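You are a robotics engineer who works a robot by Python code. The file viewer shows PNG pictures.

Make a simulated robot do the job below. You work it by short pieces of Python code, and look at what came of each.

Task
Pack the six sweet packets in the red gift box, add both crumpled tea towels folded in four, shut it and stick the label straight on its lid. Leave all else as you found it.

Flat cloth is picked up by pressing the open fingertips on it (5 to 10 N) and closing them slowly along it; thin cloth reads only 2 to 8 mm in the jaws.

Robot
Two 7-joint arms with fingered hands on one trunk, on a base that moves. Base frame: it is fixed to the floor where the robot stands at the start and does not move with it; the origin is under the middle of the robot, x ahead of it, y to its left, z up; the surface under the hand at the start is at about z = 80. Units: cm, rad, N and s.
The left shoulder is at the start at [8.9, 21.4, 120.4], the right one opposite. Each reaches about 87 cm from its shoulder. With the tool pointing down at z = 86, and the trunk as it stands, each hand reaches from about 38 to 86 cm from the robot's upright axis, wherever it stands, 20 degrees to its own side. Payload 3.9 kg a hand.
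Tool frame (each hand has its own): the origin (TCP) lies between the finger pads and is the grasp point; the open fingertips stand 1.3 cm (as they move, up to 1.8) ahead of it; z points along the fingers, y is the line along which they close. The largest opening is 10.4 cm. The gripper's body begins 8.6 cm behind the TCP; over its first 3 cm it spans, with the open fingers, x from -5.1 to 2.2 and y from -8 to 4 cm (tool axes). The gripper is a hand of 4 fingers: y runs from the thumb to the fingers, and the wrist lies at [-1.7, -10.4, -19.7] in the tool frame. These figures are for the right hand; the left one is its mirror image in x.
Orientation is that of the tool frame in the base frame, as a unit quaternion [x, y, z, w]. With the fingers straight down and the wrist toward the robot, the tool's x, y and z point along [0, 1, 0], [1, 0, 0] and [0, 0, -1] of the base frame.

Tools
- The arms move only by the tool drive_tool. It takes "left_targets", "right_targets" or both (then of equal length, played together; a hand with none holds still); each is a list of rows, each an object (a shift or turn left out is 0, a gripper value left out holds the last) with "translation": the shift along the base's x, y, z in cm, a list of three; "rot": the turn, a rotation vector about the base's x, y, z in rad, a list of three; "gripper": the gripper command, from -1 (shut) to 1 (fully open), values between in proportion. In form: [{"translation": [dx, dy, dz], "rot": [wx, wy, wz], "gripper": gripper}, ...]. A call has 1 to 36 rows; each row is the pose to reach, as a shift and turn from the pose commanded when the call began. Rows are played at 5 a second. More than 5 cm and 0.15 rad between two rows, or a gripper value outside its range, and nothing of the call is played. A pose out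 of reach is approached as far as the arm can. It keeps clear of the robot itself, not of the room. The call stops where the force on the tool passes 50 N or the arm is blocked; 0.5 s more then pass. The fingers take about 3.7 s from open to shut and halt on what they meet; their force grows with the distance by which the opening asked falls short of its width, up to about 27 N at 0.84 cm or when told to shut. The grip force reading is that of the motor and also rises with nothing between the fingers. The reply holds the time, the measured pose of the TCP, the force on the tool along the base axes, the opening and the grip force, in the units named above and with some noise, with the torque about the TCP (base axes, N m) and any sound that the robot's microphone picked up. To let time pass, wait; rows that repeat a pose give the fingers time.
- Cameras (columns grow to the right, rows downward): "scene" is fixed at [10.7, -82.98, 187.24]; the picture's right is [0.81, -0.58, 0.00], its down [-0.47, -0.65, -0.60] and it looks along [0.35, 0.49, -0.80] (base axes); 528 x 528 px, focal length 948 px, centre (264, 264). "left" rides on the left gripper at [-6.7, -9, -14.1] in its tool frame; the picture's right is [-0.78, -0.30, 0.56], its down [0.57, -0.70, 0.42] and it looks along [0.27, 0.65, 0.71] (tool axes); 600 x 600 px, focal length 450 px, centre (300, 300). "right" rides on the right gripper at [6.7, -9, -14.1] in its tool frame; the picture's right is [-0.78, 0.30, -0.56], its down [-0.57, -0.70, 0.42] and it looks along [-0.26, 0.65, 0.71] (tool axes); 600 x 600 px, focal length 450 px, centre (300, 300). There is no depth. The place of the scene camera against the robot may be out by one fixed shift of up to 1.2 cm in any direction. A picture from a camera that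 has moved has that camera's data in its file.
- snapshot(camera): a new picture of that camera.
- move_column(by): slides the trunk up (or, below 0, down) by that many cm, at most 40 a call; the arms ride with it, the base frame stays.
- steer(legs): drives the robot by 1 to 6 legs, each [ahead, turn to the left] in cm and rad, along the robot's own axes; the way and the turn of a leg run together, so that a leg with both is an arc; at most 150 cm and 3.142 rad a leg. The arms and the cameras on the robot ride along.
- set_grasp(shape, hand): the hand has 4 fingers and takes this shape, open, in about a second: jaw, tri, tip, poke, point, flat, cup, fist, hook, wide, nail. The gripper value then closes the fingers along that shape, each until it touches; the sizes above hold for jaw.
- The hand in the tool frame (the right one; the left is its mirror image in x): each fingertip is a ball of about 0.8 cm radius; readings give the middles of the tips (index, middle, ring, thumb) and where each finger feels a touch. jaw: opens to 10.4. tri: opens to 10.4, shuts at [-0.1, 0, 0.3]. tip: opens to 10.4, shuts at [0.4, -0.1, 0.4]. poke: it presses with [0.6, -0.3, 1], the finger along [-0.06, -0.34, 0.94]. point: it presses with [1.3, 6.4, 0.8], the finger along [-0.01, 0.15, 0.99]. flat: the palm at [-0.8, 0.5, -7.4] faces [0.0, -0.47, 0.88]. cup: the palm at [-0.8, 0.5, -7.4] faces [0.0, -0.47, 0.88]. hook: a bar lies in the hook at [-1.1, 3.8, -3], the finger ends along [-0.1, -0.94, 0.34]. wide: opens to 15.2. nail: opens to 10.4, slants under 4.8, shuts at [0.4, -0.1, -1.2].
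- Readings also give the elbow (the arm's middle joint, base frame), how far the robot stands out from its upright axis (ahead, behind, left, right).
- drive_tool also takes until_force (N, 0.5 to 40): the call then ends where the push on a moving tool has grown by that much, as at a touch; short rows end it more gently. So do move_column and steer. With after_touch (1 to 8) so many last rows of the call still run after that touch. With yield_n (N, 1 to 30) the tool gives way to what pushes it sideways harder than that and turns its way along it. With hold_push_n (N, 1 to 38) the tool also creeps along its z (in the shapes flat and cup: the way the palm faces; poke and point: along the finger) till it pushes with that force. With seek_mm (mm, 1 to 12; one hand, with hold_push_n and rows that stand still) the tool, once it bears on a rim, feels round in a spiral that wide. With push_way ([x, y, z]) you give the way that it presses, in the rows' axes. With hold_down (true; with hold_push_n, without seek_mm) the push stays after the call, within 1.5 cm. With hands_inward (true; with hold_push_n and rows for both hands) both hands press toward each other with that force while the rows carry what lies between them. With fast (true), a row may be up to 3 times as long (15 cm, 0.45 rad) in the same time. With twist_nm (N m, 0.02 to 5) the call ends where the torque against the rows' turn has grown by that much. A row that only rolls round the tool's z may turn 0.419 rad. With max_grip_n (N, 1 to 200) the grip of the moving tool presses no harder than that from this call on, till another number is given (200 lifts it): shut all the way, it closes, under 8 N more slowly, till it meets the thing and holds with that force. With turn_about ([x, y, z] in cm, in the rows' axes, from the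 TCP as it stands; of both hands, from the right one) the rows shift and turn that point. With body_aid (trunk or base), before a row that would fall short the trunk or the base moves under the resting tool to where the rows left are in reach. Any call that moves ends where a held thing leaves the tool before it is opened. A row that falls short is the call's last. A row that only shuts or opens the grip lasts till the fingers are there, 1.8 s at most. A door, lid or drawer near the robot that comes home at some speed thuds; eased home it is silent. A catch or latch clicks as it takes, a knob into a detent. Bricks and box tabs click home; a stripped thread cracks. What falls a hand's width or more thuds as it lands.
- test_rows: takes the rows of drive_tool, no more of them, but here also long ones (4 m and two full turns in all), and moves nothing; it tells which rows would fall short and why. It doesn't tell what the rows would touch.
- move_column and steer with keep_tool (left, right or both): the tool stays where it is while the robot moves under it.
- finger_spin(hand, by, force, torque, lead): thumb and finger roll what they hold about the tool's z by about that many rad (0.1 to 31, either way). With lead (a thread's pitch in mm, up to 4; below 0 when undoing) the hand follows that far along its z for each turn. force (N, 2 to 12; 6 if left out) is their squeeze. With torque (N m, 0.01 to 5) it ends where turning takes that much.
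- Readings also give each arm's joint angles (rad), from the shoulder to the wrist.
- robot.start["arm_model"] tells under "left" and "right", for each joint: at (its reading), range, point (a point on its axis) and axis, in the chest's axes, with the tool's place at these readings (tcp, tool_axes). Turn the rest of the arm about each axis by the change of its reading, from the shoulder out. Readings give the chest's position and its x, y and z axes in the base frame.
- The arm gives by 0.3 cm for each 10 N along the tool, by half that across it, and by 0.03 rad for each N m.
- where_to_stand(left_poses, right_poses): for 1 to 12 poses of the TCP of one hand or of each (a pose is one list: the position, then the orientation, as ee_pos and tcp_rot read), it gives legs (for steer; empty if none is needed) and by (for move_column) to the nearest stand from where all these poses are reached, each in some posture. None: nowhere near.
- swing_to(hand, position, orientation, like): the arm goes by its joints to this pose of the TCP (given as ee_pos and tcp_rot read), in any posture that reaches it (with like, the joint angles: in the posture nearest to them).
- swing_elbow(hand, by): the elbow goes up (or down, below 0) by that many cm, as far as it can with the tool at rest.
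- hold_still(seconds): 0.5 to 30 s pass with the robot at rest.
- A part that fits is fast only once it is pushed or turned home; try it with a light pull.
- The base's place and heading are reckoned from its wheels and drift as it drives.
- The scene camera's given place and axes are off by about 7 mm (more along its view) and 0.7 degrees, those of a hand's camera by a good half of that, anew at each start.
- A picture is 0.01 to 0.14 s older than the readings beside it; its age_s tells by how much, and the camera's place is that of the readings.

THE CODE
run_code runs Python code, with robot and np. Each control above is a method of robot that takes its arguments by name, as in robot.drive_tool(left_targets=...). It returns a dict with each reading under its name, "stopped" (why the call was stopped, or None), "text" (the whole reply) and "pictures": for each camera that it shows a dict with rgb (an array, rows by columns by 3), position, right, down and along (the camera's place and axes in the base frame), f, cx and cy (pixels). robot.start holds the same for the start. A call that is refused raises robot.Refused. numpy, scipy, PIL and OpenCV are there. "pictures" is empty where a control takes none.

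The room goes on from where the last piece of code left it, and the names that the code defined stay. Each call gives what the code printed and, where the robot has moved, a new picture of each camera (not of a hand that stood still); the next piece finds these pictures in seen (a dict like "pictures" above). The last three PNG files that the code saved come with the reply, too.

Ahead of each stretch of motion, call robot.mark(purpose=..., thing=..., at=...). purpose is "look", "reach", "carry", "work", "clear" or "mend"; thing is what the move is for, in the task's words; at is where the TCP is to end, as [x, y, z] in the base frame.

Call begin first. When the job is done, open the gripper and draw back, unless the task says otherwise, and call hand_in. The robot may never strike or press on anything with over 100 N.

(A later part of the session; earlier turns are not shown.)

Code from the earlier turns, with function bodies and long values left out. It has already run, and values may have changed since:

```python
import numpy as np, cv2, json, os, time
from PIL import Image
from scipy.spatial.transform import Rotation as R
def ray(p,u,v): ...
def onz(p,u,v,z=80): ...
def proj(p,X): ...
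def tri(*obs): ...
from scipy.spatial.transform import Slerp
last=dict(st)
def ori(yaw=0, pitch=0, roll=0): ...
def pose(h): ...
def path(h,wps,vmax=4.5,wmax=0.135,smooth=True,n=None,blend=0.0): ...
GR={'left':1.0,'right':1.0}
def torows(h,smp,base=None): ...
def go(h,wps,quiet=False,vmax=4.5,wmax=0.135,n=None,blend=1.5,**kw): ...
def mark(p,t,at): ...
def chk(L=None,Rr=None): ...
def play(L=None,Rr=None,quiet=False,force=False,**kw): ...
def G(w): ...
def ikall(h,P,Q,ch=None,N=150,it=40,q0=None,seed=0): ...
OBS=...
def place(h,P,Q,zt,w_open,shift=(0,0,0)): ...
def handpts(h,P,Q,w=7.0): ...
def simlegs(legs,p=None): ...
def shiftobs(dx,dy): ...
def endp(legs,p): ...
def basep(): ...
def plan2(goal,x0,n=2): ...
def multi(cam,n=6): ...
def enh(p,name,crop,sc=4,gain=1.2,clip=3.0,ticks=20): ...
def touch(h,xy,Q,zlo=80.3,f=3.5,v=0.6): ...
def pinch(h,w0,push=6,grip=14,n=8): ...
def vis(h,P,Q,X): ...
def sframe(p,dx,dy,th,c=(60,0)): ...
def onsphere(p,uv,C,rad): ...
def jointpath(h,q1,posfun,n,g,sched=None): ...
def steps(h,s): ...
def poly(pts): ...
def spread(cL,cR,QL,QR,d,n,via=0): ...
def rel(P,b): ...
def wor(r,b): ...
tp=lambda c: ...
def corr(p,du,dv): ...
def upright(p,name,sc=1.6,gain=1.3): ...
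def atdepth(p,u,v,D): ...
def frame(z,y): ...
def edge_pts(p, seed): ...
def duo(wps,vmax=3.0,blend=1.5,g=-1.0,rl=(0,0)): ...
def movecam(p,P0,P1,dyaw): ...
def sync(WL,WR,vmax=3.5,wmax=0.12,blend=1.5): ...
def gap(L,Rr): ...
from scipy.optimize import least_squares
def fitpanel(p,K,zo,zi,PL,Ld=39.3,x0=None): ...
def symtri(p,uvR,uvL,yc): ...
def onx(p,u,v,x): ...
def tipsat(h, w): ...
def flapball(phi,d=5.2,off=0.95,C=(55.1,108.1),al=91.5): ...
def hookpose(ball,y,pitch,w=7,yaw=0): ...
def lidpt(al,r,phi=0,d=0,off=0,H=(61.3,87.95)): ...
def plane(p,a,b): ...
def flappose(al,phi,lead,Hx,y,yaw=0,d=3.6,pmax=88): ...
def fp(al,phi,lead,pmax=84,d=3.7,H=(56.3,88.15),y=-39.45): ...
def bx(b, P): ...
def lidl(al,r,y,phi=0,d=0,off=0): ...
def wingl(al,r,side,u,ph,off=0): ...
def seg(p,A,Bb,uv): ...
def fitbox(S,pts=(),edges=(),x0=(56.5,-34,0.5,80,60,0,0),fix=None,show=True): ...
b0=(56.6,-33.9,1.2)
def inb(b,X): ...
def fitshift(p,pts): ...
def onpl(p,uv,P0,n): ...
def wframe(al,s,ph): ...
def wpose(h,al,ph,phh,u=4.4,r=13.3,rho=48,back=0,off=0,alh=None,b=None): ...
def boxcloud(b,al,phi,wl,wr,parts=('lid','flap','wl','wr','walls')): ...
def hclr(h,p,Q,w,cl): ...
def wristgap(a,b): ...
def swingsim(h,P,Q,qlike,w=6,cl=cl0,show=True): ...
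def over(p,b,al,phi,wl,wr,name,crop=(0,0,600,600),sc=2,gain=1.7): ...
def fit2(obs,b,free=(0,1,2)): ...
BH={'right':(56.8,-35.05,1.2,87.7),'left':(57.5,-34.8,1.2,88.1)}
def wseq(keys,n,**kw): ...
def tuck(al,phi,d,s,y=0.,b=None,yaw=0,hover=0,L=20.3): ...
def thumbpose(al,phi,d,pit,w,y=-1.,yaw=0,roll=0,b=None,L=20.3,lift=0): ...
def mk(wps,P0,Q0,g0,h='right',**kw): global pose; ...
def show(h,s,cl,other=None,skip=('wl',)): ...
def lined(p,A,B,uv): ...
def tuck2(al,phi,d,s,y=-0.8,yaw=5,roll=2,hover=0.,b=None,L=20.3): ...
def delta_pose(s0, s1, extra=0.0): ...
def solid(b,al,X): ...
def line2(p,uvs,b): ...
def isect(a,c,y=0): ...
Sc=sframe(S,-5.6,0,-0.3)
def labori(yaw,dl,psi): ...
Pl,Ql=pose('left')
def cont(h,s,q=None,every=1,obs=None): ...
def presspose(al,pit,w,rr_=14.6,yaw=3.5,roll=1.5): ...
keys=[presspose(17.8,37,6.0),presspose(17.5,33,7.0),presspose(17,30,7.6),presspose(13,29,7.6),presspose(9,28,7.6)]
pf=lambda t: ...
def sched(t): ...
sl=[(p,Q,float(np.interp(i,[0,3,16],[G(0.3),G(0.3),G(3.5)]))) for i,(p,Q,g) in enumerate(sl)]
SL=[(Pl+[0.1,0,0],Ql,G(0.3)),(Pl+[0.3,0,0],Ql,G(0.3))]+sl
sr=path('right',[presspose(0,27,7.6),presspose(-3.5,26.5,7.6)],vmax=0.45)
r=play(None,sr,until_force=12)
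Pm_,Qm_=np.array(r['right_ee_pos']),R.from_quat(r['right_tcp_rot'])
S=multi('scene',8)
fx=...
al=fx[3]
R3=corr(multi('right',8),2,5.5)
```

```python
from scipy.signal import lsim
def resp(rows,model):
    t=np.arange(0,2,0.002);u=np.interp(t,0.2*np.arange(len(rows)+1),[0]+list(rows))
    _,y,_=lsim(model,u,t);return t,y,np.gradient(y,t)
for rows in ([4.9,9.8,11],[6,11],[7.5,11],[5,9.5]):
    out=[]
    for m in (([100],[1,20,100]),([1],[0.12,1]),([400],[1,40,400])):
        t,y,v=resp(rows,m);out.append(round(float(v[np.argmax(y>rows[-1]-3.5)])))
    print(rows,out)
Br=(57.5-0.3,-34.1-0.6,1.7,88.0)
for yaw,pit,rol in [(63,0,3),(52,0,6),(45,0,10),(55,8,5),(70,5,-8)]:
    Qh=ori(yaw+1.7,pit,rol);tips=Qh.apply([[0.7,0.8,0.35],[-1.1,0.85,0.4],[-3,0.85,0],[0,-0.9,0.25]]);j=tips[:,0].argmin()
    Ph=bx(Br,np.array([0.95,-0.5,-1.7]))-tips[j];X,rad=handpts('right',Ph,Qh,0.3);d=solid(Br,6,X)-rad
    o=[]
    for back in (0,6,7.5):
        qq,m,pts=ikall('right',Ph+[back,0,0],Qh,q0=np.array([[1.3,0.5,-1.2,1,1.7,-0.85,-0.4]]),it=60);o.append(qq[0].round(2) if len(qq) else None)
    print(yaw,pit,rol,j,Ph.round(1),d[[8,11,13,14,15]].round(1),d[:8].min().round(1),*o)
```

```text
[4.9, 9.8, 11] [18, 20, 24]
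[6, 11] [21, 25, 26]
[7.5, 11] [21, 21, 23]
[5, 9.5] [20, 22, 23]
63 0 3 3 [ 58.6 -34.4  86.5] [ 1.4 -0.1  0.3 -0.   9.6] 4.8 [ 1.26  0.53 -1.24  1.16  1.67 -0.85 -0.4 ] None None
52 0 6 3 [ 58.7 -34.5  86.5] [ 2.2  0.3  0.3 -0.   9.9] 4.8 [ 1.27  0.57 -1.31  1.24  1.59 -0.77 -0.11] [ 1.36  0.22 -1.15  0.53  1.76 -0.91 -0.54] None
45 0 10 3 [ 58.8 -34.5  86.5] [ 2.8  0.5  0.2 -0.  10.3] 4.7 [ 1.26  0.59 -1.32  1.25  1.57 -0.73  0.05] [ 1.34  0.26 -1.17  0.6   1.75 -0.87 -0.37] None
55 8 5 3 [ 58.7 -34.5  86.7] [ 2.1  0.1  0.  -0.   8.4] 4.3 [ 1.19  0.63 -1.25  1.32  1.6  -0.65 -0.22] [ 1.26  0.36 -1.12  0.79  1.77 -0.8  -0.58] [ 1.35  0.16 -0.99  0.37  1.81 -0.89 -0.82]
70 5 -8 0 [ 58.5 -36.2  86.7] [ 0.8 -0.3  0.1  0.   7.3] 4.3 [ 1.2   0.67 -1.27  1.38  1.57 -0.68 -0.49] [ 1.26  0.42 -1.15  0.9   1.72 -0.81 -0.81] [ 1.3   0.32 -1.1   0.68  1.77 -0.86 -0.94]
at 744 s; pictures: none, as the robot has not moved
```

```python
Qh=ori(64+1.7,7,-6);tips=Qh.apply([[0.7,0.8,0.35],[-1.1,0.85,0.4],[-3,0.85,0],[0,-0.9,0.25]]);print(tips.round(2));j=tips[:,0].argmin()
Ph=bx(Br,np.array([0.95,-0.3,-1.8]))-tips[3];Ph[0]+=tips[3,0]-tips[j,0]+0.15
Pn,Qn=pose('right');slp=Slerp([0,1],R.concatenate([Qn,Qh]));print(Ph,np.degrees((Qn*Qh.inv()).magnitude()))
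Prun=Ph+[7.2,0.2,0]
wp=[(Pn+[-0.3,0,4.5],slp(0.08),G(6.5)),(Pn+[5,-0.5,7.5],slp(0.3),G(4.5)),(np.array([59,-35,94.]),slp(0.85),G(1.0)),(Prun+[-1.5,0,3],Qh,G(0.2)),(Prun,Qh,G(0.1))]
sr=path('right',wp,vmax=3.2,wmax=0.13,blend=1.0)
cont('right',sr,every=2,obs={'t':OBS['table'],'b':([36,-50,80],[58,-19,90])})
print(len(sr),[round(float((solid(Br,6,X)-rad).min()),1) for X,rad in [handpts('right',p,Q,(g+1)*5.2+0.7) for p,Q,g in sr]],chk(Rr=sr)[0])
```

```text
[[-0.25  1.04 -0.32]
 [ 1.4   0.33 -0.18]
 [ 3.05 -0.49  0.41]
 [-0.33 -0.8  -0.36]]
[ 58.64 -34.17  86.56] 62.79332163747088
   [ 37.4 -35.8  90.4] 1 [ 0.78  0.8  -1.52  2.29 -0.36 -1.49  1.69] [ 18. -74. 104.] [11.6]
   [ 40.2 -36.1  94.9] 1 [ 0.9   0.95 -1.41  2.36 -0.09 -1.28  1.52] [ 19. -77. 109.] [13.4]
   [ 46.1 -36.   95.7] 1 [ 1.04  1.02 -1.36  2.21  0.21 -0.93  1.28] [ 20. -77. 113.] [13.]
   [ 52.3 -35.5  94.9] 1 [ 1.23  0.98 -1.45  1.96  0.57 -0.62  0.94] [ 23. -75. 116.] [12.5]
   [ 58.4 -35.   93.7] 1 [ 1.55  0.83 -1.7   1.63  1.3  -0.35  0.33] [ 26. -70. 122.] [13.3]
   [ 63.3 -34.2  90.2] 1 [ 1.47  0.57 -1.54  1.14  1.93 -0.55 -0.5 ] [ 28. -63. 118.] [10.4]
   [ 65.8 -34.   86.6] 1 [ 1.39  0.35 -1.38  0.75  2.   -0.68 -0.79] [ 29. -58. 114.] [7.5]
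13 [1.7, 1.8, 1.9, 3.4, 4.0, 4.2, 4.3, 4.4, 4.2, 3.9, 4.9, 5.7, 6.0] True
at 744 s; pictures: scene
```

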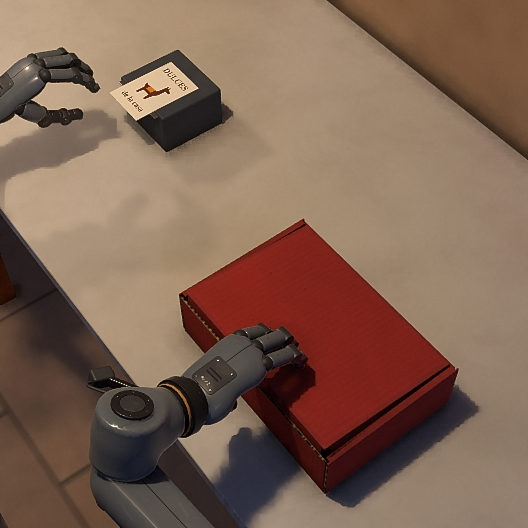

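```python
mark('mend','gift box: settle its contents clear of the tuck flap',Prun)
r=play(None,sr);print(r['right_joint angles'],r['right_fingertips'])
R3=corr(multi('right',6),2,5.5);S=multi('scene',6)
enh(S,'a.png',(165,205,528,505),2.5 if False else 3,1.8,3.0,20)
```

```text
t=747.5 stopped=None
  R p=[65.73, -33.88, 86.32] F=[-0.4, 0.3, -0.2] w=0.0 gf=2.9
  extra: {"right joints allow a turn about the tool's z of": [0.0, 0.0]}
[1.36, 0.332, -1.316, 0.745, 1.878, -0.721, -0.744] [[0.74, 0.51, 0.37], [-1.11, 0.43, 0.43], [-2.98, 0.38, 0.03], [0.0, -0.69, 0.21]]
at 748 s; pictures: scene, right, a.png
```

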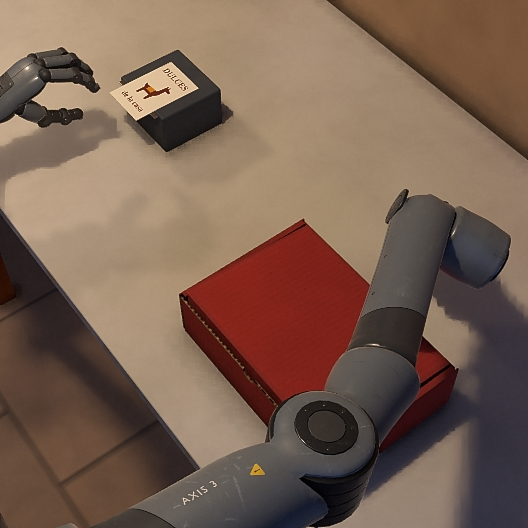

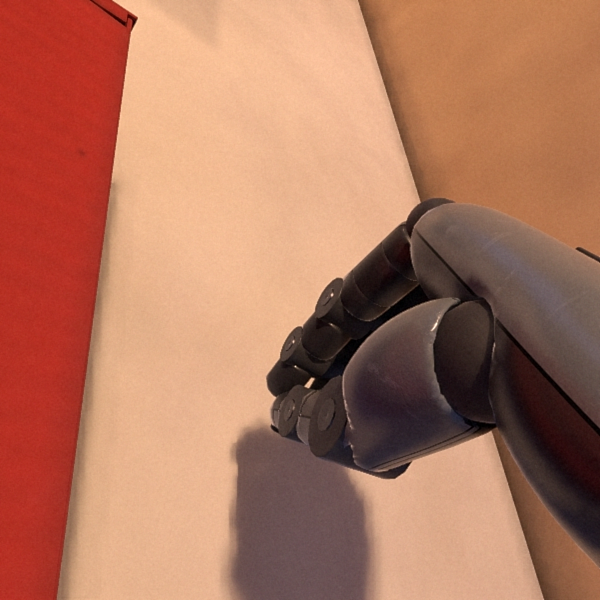

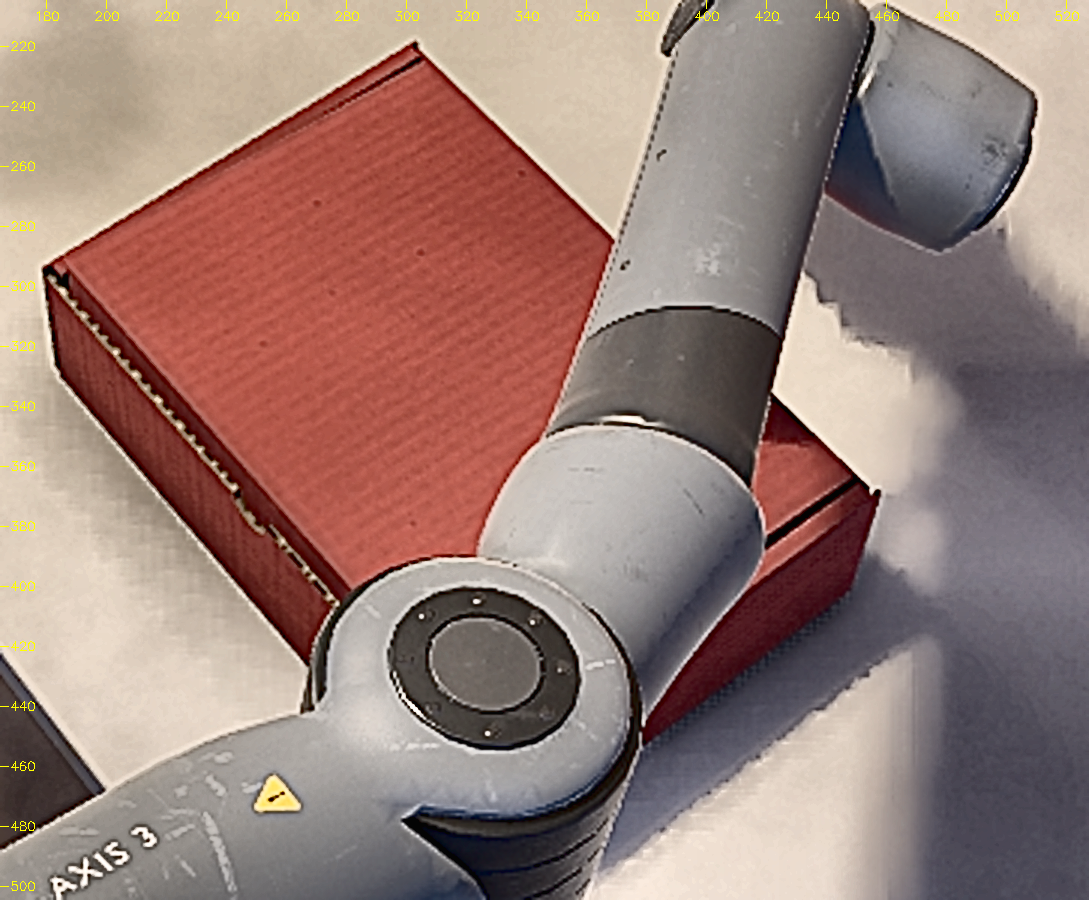

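```python
E_=np.array([onz(R3,*uv,88.1) for uv in [(137,18),(111,180),(85,380),(57,600)]]);print(E_.round(2))
Pn,Qn=pose('right');tw=np.array(r['right_ee_pos'])+Qn.apply(r['right_fingertips']);print(tw.round(2),Pn)
xw=np.interp(tw[3,1],E_[::-1,1],E_[::-1,0]);gap_=tw[3,0]-0.95-xw;yc=E_[0,1]-14.75;print('gap',gap_,'centre y',yc)
tot=gap_+3.6;dy=yc-0.5*(tw[0,1]+tw[3,1]);print(tot,dy)
rows=[(Pn+np.array([-tot*f,np.clip(dy,-1,1)*min(1,f*1.6),0]),Qn,GR['right']) for f in (0.56,1.0)]
print(robot.test_rows(right_targets=torows('right',rows))['text'][:200])
```

```text
[[ 56.64 -20.21  88.1 ]
 [ 56.77 -29.21  88.1 ]
 [ 57.   -35.6   88.1 ]
 [ 57.16 -39.95  88.1 ]]
[[ 65.32 -33.09  85.93]
 [ 66.96 -33.94  86.05]
 [ 68.58 -34.79  86.63]
 [ 65.47 -34.5   86.05]] [ 65.73 -33.88  86.32]
gap 7.56239935390812 centre y -34.96029042145811
11.16239935390812 -1.1676100074364513
every row is in reach
right fingertips at the last pose, as now bent (base frame): [[54.1, -34.1, 85.9], [55.7, -35.0, 86.1], [57.4, -35.8, 86.6], [54.3, -35.5, 86.0]]
at 748 s; pictures: scene
```

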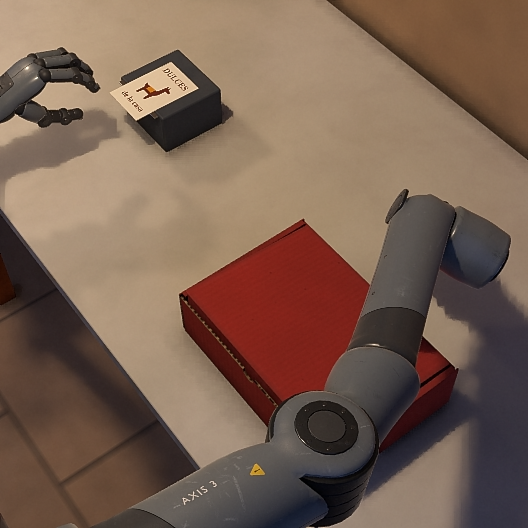

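```python
rows=[(Pn+np.array([-11.1*f,-0.6*min(1,f*1.6),0]),Qn,GR['right']) for f in (0.56,1.0)]
mark('mend','gift box: settle its contents clear of the tuck flap',rows[-1][0])
r=play(None,rows,fast=True);print(r['right_joint angles'],r.get('right_touch'))
S=multi('scene',6);enh(S,'a.png',(135,205,480,528),3,1.8,3.0,20)
```

```text
t=748.6 stopped=None
  R p=[54.63, -34.64, 86.35] F=[0.7, -0.9, 1.4] w=0.0 gf=3.0
  extra: {'right_touch': [None, None, None, [0.83, -2.18, -2.22]], "right joints allow a turn about the tool's z of": [0.0, 0.0]}
[1.442, 0.766, -1.684, 1.602, 1.464, -0.393, 0.009] [None, None, None, [0.83, -2.18, -2.22]]
at 749 s; pictures: scene, right, a.png
```

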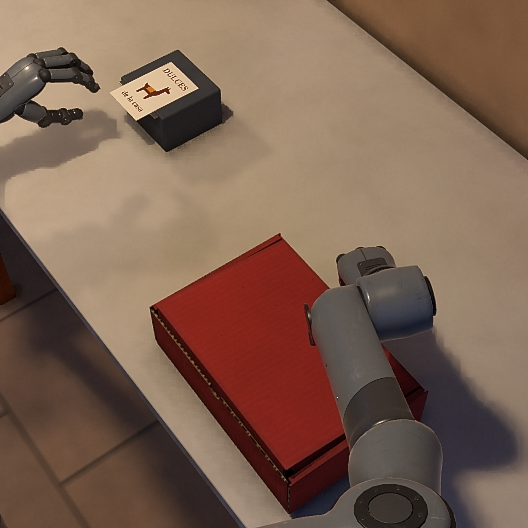

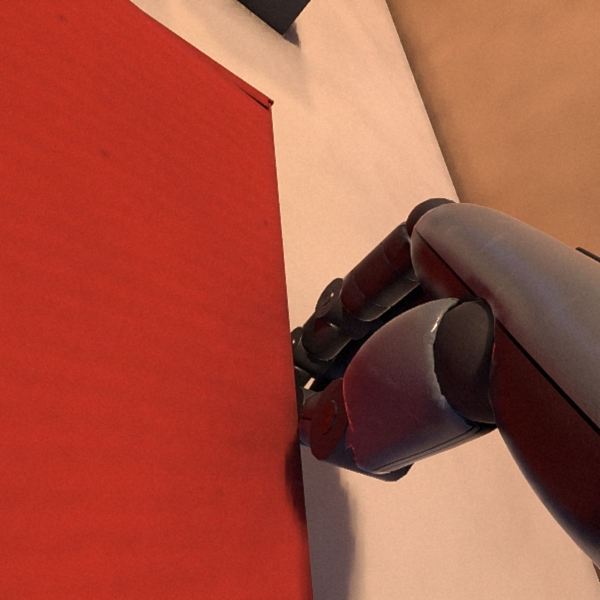

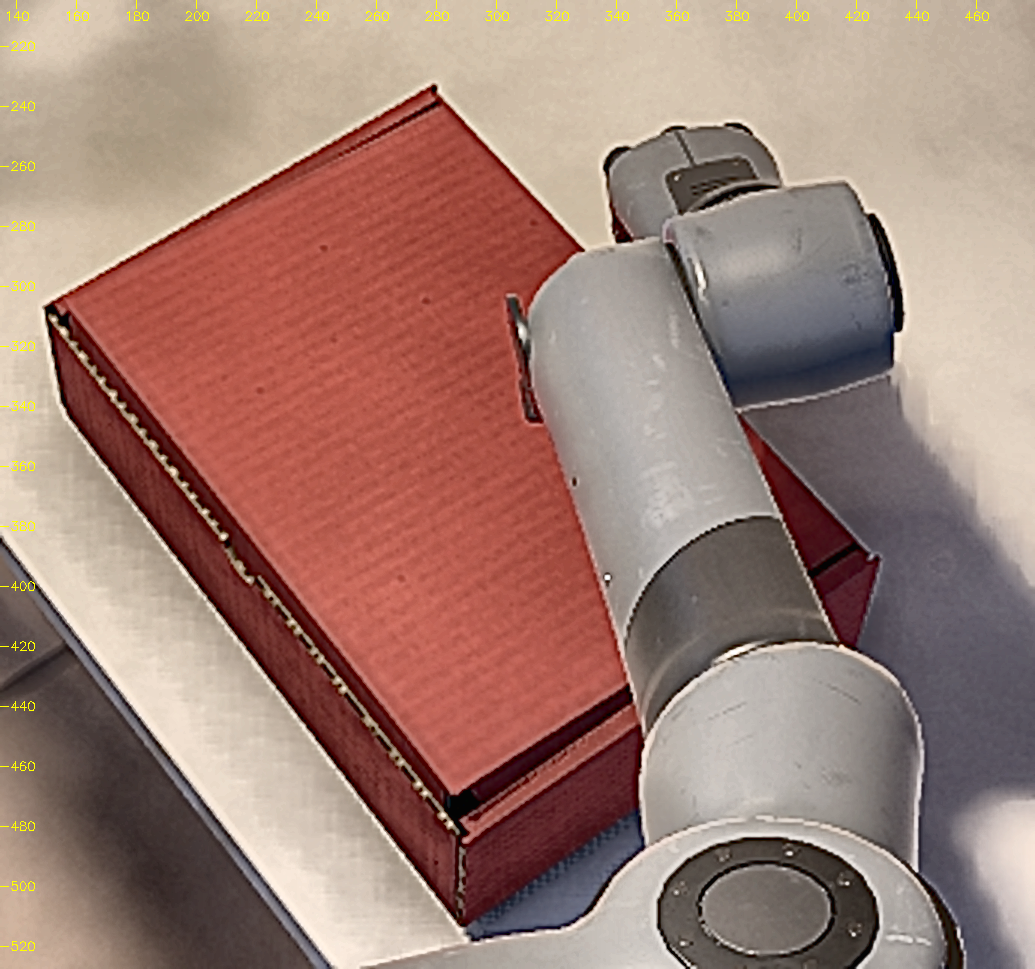

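```python
fx=fitbox(S,dict(BL=(279.5,233.5),BR=(427.5,390),FL=(149.5,306.5),FR=(289.5,483.5),FRb=(288.5,513),CL=(156.5,304),CR=(287,469)),[],(54,-34,0,5,95,86,86))
R3=corr(multi('right',6),2,5.5);print(np.array([onz(R3,*uv,88.1) for uv in [(273,101),(285,270),(299,430),(313,600)]]).round(2))
Br=(fx[0]-0.5,fx[1]-0.7,fx[2],88.0);BH['right']=Br
Pn,Qn=pose('right');Qpr=ori(55,6,0)
Pp=bx(Br,lidl(5.4,17.3,-1.5,off=0.15))+[0,0,1.2]
wp=[(Pn+[0.8,0,2.5],Qn),(Pn+[-1,0,6.3],Qn),(Pp+[3,0,3.2],Qpr),(Pp+[0,0,0.8],Qpr)]
sr=path('right',wp,vmax=3.3,blend=1.0)
cont('right',sr+[(Pp-[0,0,2],Qpr,0)],every=2,obs={'t':OBS['table'],'b':([32,-50,80],[54,-19,90])})
print(len(sr),[round(float((solid(Br,5.5,X)-rad).min()),1) for X,rad in [handpts('right',p,Q,0) for p,Q,g in sr]],chk(Rr=sr)[0])
```

```text
Hx,Hy,yaw,alpha,phi,wl,wr [ 53.  -34.2   0.2   5.1  95.   86.   86. ] res [ 0.7  0.4  0.5  0.3  1.4  1.5  0.1 -0.6  1.2 -0.3 -1.2  1.1 -2.4 -1.7]
[[ 52.57 -20.09  88.1 ]
 [ 52.49 -30.48  88.1 ]
 [ 52.56 -36.65  88.1 ]
 [ 52.58 -41.2   88.1 ]]
   [ 55.  -34.6  88.1] 1 [ 1.46  0.78 -1.66  1.6   1.52 -0.42 -0.03] [ 27. -69. 120.] [8.5]
   [ 51.9 -34.9  92.5] 1 [ 1.54  0.9  -1.67  1.8   1.43 -0.45  0.15] [ 25. -71. 123.] [13.]
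   [ 45.6 -35.6  93.4] 1 [ 1.51  1.06 -1.68  2.07  1.1  -0.48  0.54] [ 23. -75. 123.] [13.8]
   [ 39.3 -36.3  93.7] 1 [ 1.4   1.18 -1.64  2.3   0.84 -0.57  0.8 ] [ 20. -78. 122.] [14.]
   [ 35.3 -36.5  91.8] 1 [ 1.29  1.21 -1.64  2.4   0.64 -0.62  0.92] [ 19. -80. 120.] [12.]
   [ 35.3 -36.5  89. ] 1 [ 1.21  1.17 -1.65  2.36  0.54 -0.61  0.94] [ 19. -79. 118.] [9.2]
9 [1.0, 1.7, 3.1, 3.4, 3.4, 3.4, 3.0, 1.8, 0.7] True
at 749 s; pictures: scene
```

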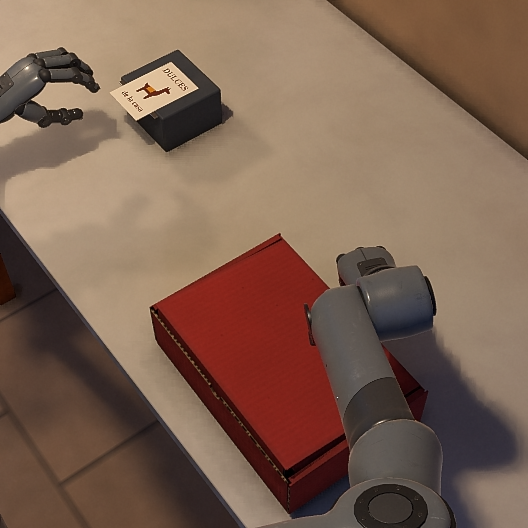

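```python
mark('work','press the lid of the gift box shut',Pp-[0,0,1.7])
r=play(None,sr,quiet=True)
r=go('right',[(Pp+[-0.05,0,-2.6],Qpr)],vmax=0.45,until_force=12);print(r.get('right_touch'))
print((np.array(r['right_ee_pos'])+R.from_quat(r['right_tcp_rot']).apply(np.array(r['right_fingertips']))).round(2))
S=multi('scene',6);enh(S,'a.png',(135,205,480,528),3,1.8,3.0,20)
```

```text
t=753.3 stopped=stopped in row 9 (right hand): the force on the tool changed by as much as was asked; the commanded pose now lies on the row's line, as far along as the tool got
  R p=[35.22, -36.44, 89.34] F=[-0.4, 0.5, 0.9] w=0.0 gf=12.0
  extra: {"right joints allow a turn about the tool's z of": [2.094, -0.349], 'stopped in row 9 (right hand)': "the force on the tool changed by as much as was asked; the commanded pose now lies on the row's line, as far along as the tool got"}
None
[[ 34.97 -35.7   88.97]
 [ 36.3  -36.78  88.94]
 [ 37.89 -37.82  89.35]
 [ 35.06 -36.87  89.1 ]]
at 753 s; pictures: scene, right, a.png
```

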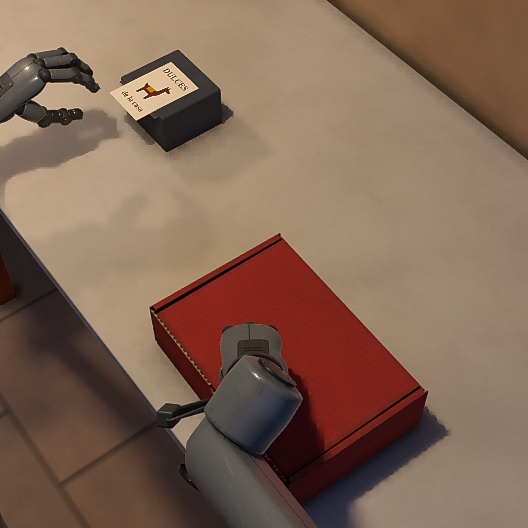

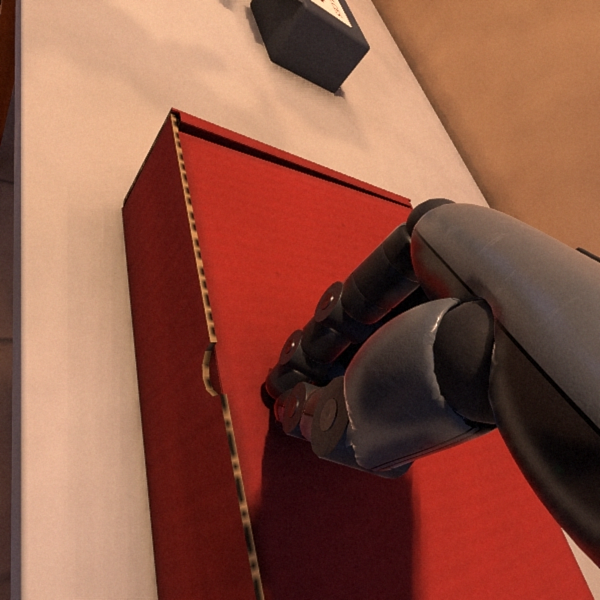

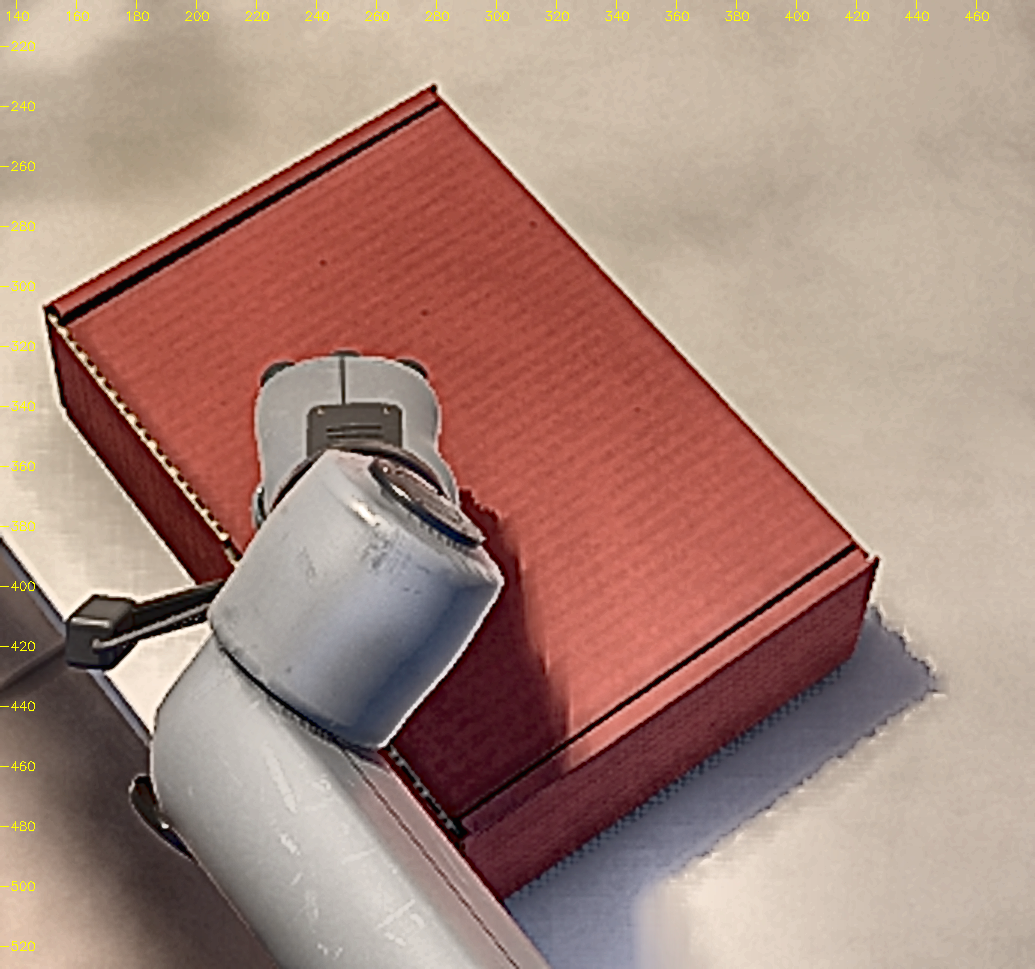

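```python
L3=corr(multi('left',10),4,5);S=multi('scene',8);Sc=sframe(S,-5.6,0,-0.3)
enh(L3,'a.png',(290,330,560,590),4,1.8,2.0,20)
enh(S,'b.png',(20,35,245,165),5,1.3,1.5,10)
print(pose('left')[0],last['left_fingertips'])
```

```text
[43.7  14.88 91.9 ] [[-0.92, 2.56, 0.49], [1.15, 2.49, 0.4], [3.2, 2.54, 0.03], [0.0, -2.64, 0.29]]
at 753 s; pictures: a.png, b.png
```

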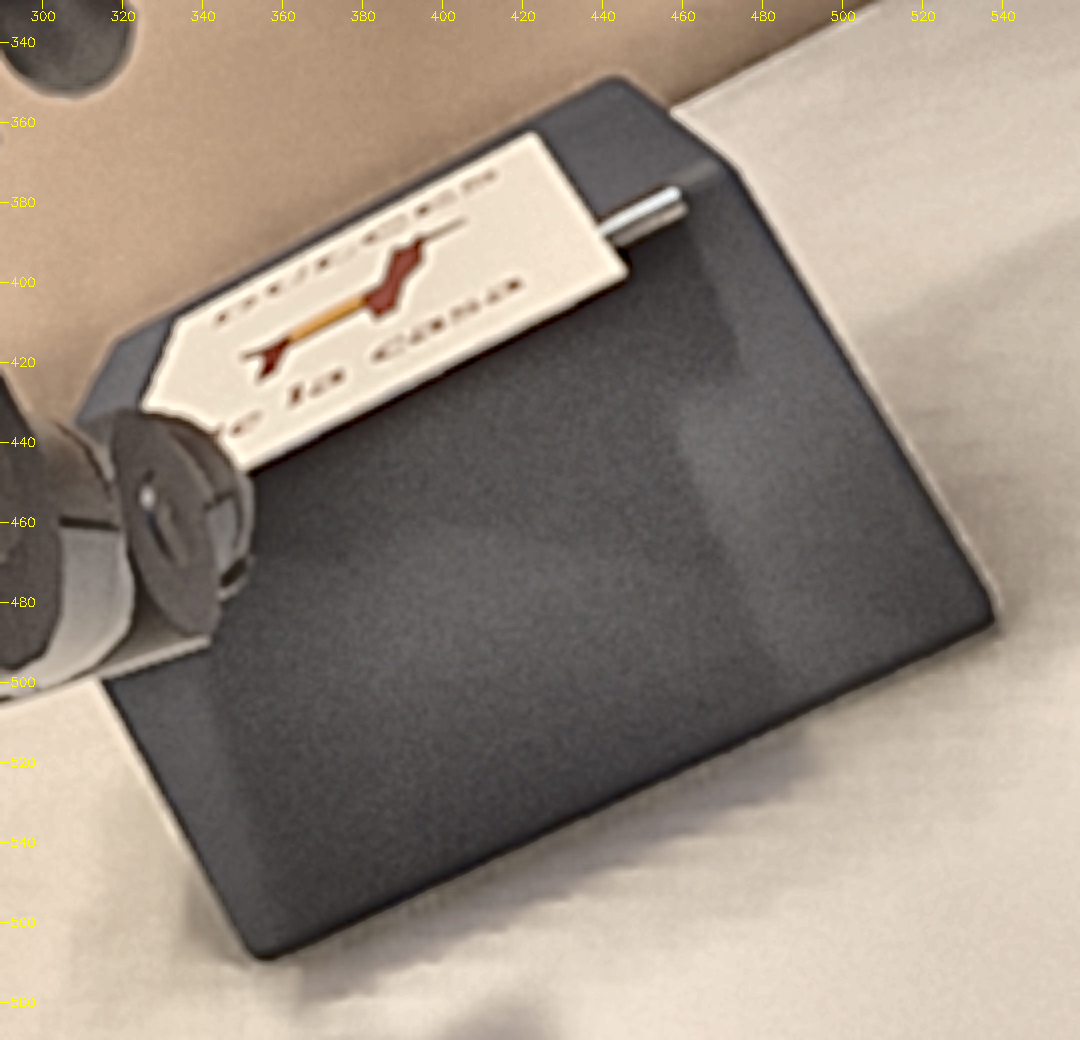

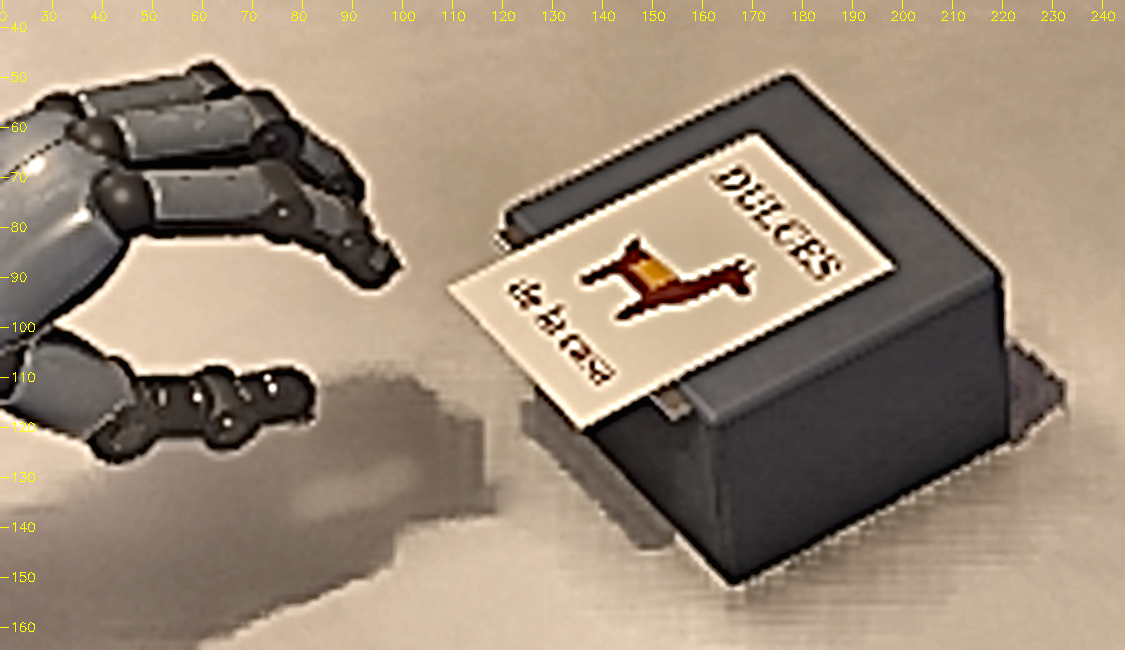

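```python
Pm_,Qm_=np.array(last['left_ee_pos']),R.from_quat(last['left_tcp_rot']);tw=Pm_+Qm_.apply(last['left_fingertips'])
prs={'nearR':((446.5,397.5),(135.5,121)),'farR':((424,362.5),(199,88)),'farL':((333,410),(170,60.7)),'bar':((459,379),(155,116.5)),'botR':((538,485),(166.5,152))}
def f(d):
    q=dict(Sc);q['position']=np.array(Sc['position'])+d
    e=list(proj(q,tw[0])-(93.5,87))+list(proj(q,tw[3])-(77,113.5))
    for a,c in prs.values(): e+=[7*x for x in tri((L3,*a),(q,*c))[1]][:1]
    return np.r_[e,0.3*np.array(d)]
def trie(o1,o2):
    a,u=ray(*o1);b_,v=ray(*o2);n=np.cross(u,v);return (b_-a)@n/np.linalg.norm(n)
def f(d):
    q=dict(Sc);q['position']=np.array(Sc['position'])+d
    e=list(proj(q,tw[0])-(93.5,87))+list(proj(q,tw[3])-(77,113.5))+[7*trie((L3,*a),(q,*c)) for a,c in prs.values()]
    return np.r_[e,1.0*np.array(d)]
s=least_squares(f,[0,0,0.]);print(s.x.round(2),s.fun.round(1))
SL_=dict(Sc);SL_['position']=np.array(Sc['position'])+s.x
LP={k:tri((L3,*a),(SL_,*c))[0] for k,(a,c) in prs.items()}
for k,v in LP.items(): print(k,v.round(2))
LP['nearL']=onz(SL_,109,92,LP['nearR'][2]);print(LP['nearL'].round(2),np.linalg.norm(LP['nearL']-LP['nearR']),np.linalg.norm(LP['farR']-LP['nearR']),np.linalg.norm(LP['farR']-LP['farL']))
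```

```text
[ 0.85 -0.23  0.08] [ 0.5  0.2 -0.2  0.3 -0.3 -0.5 -0.5  1.1 -0.3  0.8 -0.2  0.1]
nearR [49.32 10.06 87.97]
farR [60.63 10.14 88.34]
farL [60.32 17.81 88.46]
bar [52.1   9.03 87.97]
botR [52.85  8.18 80.8 ]
[49.27 17.7  87.97] 7.649166509177541 11.323128794280388 7.685514139678822
at 753 s; pictures: none, as the robot has not moved
```

```python
im=enh(L3,None,(220,280,400,520),5,2.0,2.0,20)
for t in tw:
    d=np.linalg.norm(t-np.array(L3['position']));uv=(proj(L3,t)-[220,280]+0.5)*5;cv2.circle(im,tuple(uv.astype(int)),int(450*0.75/d*5),(0,255,0),1)
Image.fromarray(im).save('a.png')
print('cam',np.array(L3['position']).round(2))
for uv in [(600,282),(500,333),(143,524)]: print(onx(L3,*uv,95).round(1) if True else '')
for z in (80,80.4,80.8): print(z,onz(L3,538,485,z).round(2),onz(L3,353,569,z).round(2),onz(SL_,166.5,152,z).round(2))
for z in (86.7,87.3,88): print(z,onz(L3,446.5,397.5,z).round(2),onz(SL_,135.5,121,z).round(2),onz(L3,424,362.5,z).round(2),onz(SL_,199,88,z).round(2))
print(last['chest position'] if 'chest position' in last else '',basep())
```

```text
cam [26.36 10.14 93.23]
[ 95.  -16.   81.9]
[95.  -1.2 82.1]
[95.  63.5 81.8]
80 [54.61  8.06 80.  ] [54.76 20.43 80.  ] [53.19  8.83 80.  ]
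80.4 [53.75  8.12 80.4 ] [53.9  20.12 80.4 ] [53.01  8.49 80.4 ]
80.8 [52.9   8.19 80.8 ] [53.04 19.81 80.8 ] [52.83  8.15 80.8 ]
86.7 [54.92 10.05 86.7 ] [49.86 11.21 86.7 ] [72.44 10.17 86.7 ] [61.53 11.63 86.7 ]
87.3 [52.3  10.06 87.3 ] [49.6  10.65 87.3 ] [68.2  10.17 87.3 ] [61.2  11.07 87.3 ]
88 [49.24 10.07 88.  ] [49.29  9.99 88.  ] [63.27 10.17 88.  ] [60.81 10.41 88.  ]
[-8.37, -35.17, 117.86] (np.float64(-8.37), np.float64(-35.17), np.float64(-0.026001940776763894))
at 753 s; pictures: a.png
```

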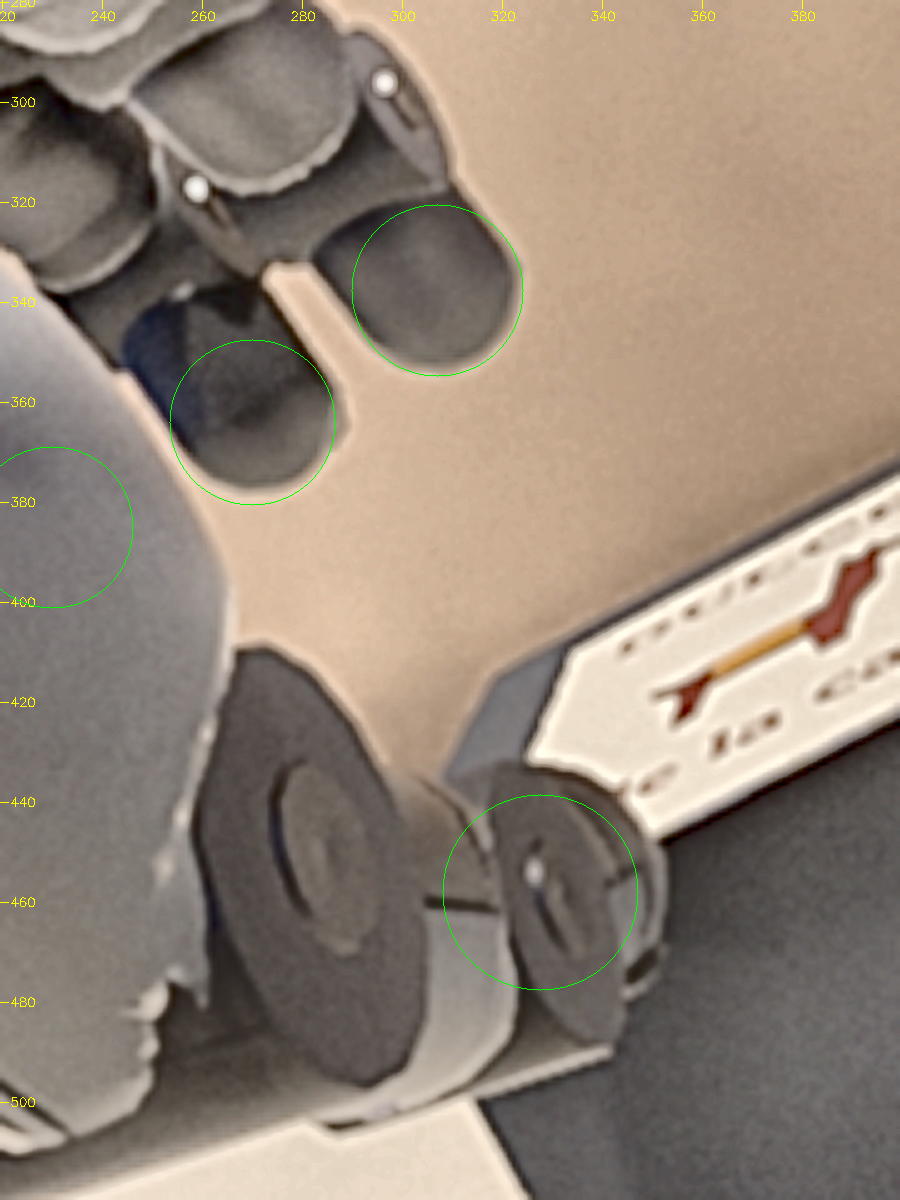

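```python
Qg=labori(1.2,29,-9);Cg=np.array([50.65,13.85,88.15]);Pg=Cg-Qg.apply([0.1,0,0.33])
sl=path('left',[(Pg+[-3.5,0.3,0.7],Qg,G(3.2)),(Pg,Qg,G(2.8))],vmax=1.6,blend=0.8)
Pn,Qn=pose('right');Qw_=ori(66,10,0);Pw_=np.array([44.5,-48,95.5])
sr=path('right',[(Pn+[0.5,-0.5,3],Qn),(Pw_,Qw_)],n=len(sl),blend=1.0)
print(len(sl),max(np.linalg.norm(sr[i+1][0]-sr[i][0]) for i in range(len(sr)-1)))
cont('left',sl,every=3,obs={'t':((24,-74,70),(98,67,80.5))});cont('right',sr,every=3,obs={'t':OBS['table']})
for p,Q,g in sl:
    w=(g+1)*5.2;print((p+Q.apply([0,-w/2-0.8,0.25])).round(1),(p+Q.apply([0,w/2+0.8,0.4])).round(1))
print(chk(sl,sr)[0])
```

```text
6 3.5105568091912978
   [44.3 14.7 91.3] 1 [ 0.46  1.81 -1.43  1.9   1.72  1.06 -0.02] [  3.  15. 123.] [8.8]
   [48.1 14.  88.8] 1 [ 0.48  1.61 -1.41  1.72  1.7   1.11 -0.06] [  6.  15. 118.] [4.2]
   [50.4 13.8 88.3] 1 [ 0.51  1.56 -1.4   1.66  1.7   1.07 -0.05] [  7.  15. 116.] [3.8]
   [ 35.6 -36.8  91.1] 1 [ 1.26  1.21 -1.62  2.39  0.64 -0.61  0.89] [ 19. -80. 119.] [21.4]
   [ 41.4 -44.1  94.4] 1 [ 1.59  1.39 -1.81  2.28  1.44 -0.32  0.14] [ 15. -81. 127.] [24.2]
   [ 44.5 -48.   95.5] 1 [ 1.58  1.41 -1.7   2.11  2.07 -0.43 -0.51] [ 15. -81. 127.] [25.1]
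[43.1 14.7 89.1] [46.1 14.7 93.2]
[44.4 14.4 88. ] [47.1 14.4 92.2]
[45.7 14.1 87.1] [48.2 14.1 91.2]
[47.2 13.9 86.6] [49.6 14.  90.6]
[48.8 13.8 86.4] [51.1 13.8 90.2]
[49.5 13.7 86.3] [51.8 13.8 90. ]
True
at 753 s; pictures: scene
```

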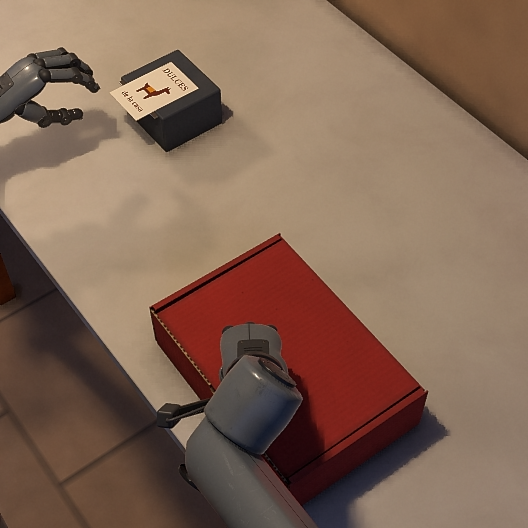

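```python
sl=path('left',[(Pg+[-3.5,0.3,0.6],Qg,G(3.3)),(Pg,Qg,G(3.1))],vmax=1.6,blend=0.8)
Qw_=ori(57,0,0);Pw_=np.array([43.5,-46.5,95.5])
sr=path('right',[(Pn+[0.5,-0.5,3],Qn),(Pw_,Qw_)],n=len(sl),blend=1.0)
mark('reach','label',Pg)
r=play(sl,sr);print(r['left_joint angles'],r['right_joint angles'],r.get('left_touch'))
L4=corr(multi('left',8),4,5);S=multi('scene',8)
enh(L4,'a.png',(220,280,560,600),3,1.8,2.0,20)
enh(S,'b.png',(50,35,245,165),5,1.3,1.5,10)
```

```text
t=755.1 stopped=None
  L p=[50.4, 13.77, 88.24] F=[0.8, -1.0, -0.3] w=3.2 gf=0.1
  R p=[43.51, -46.5, 95.5] F=[-0.4, 0.3, -0.1] w=0.0 gf=2.3
  extra: {"left joints allow a turn about the tool's z of": [4.363, -1.222], "right joints allow a turn about the tool's z of": [2.618, -3.316]}
[0.494, 1.557, -1.382, 1.656, 1.696, 1.059, -0.045] [1.55, 1.365, -1.667, 2.204, 1.52, -0.571, 0.169] None
at 755 s; pictures: scene, right, left, a.png, b.png
```

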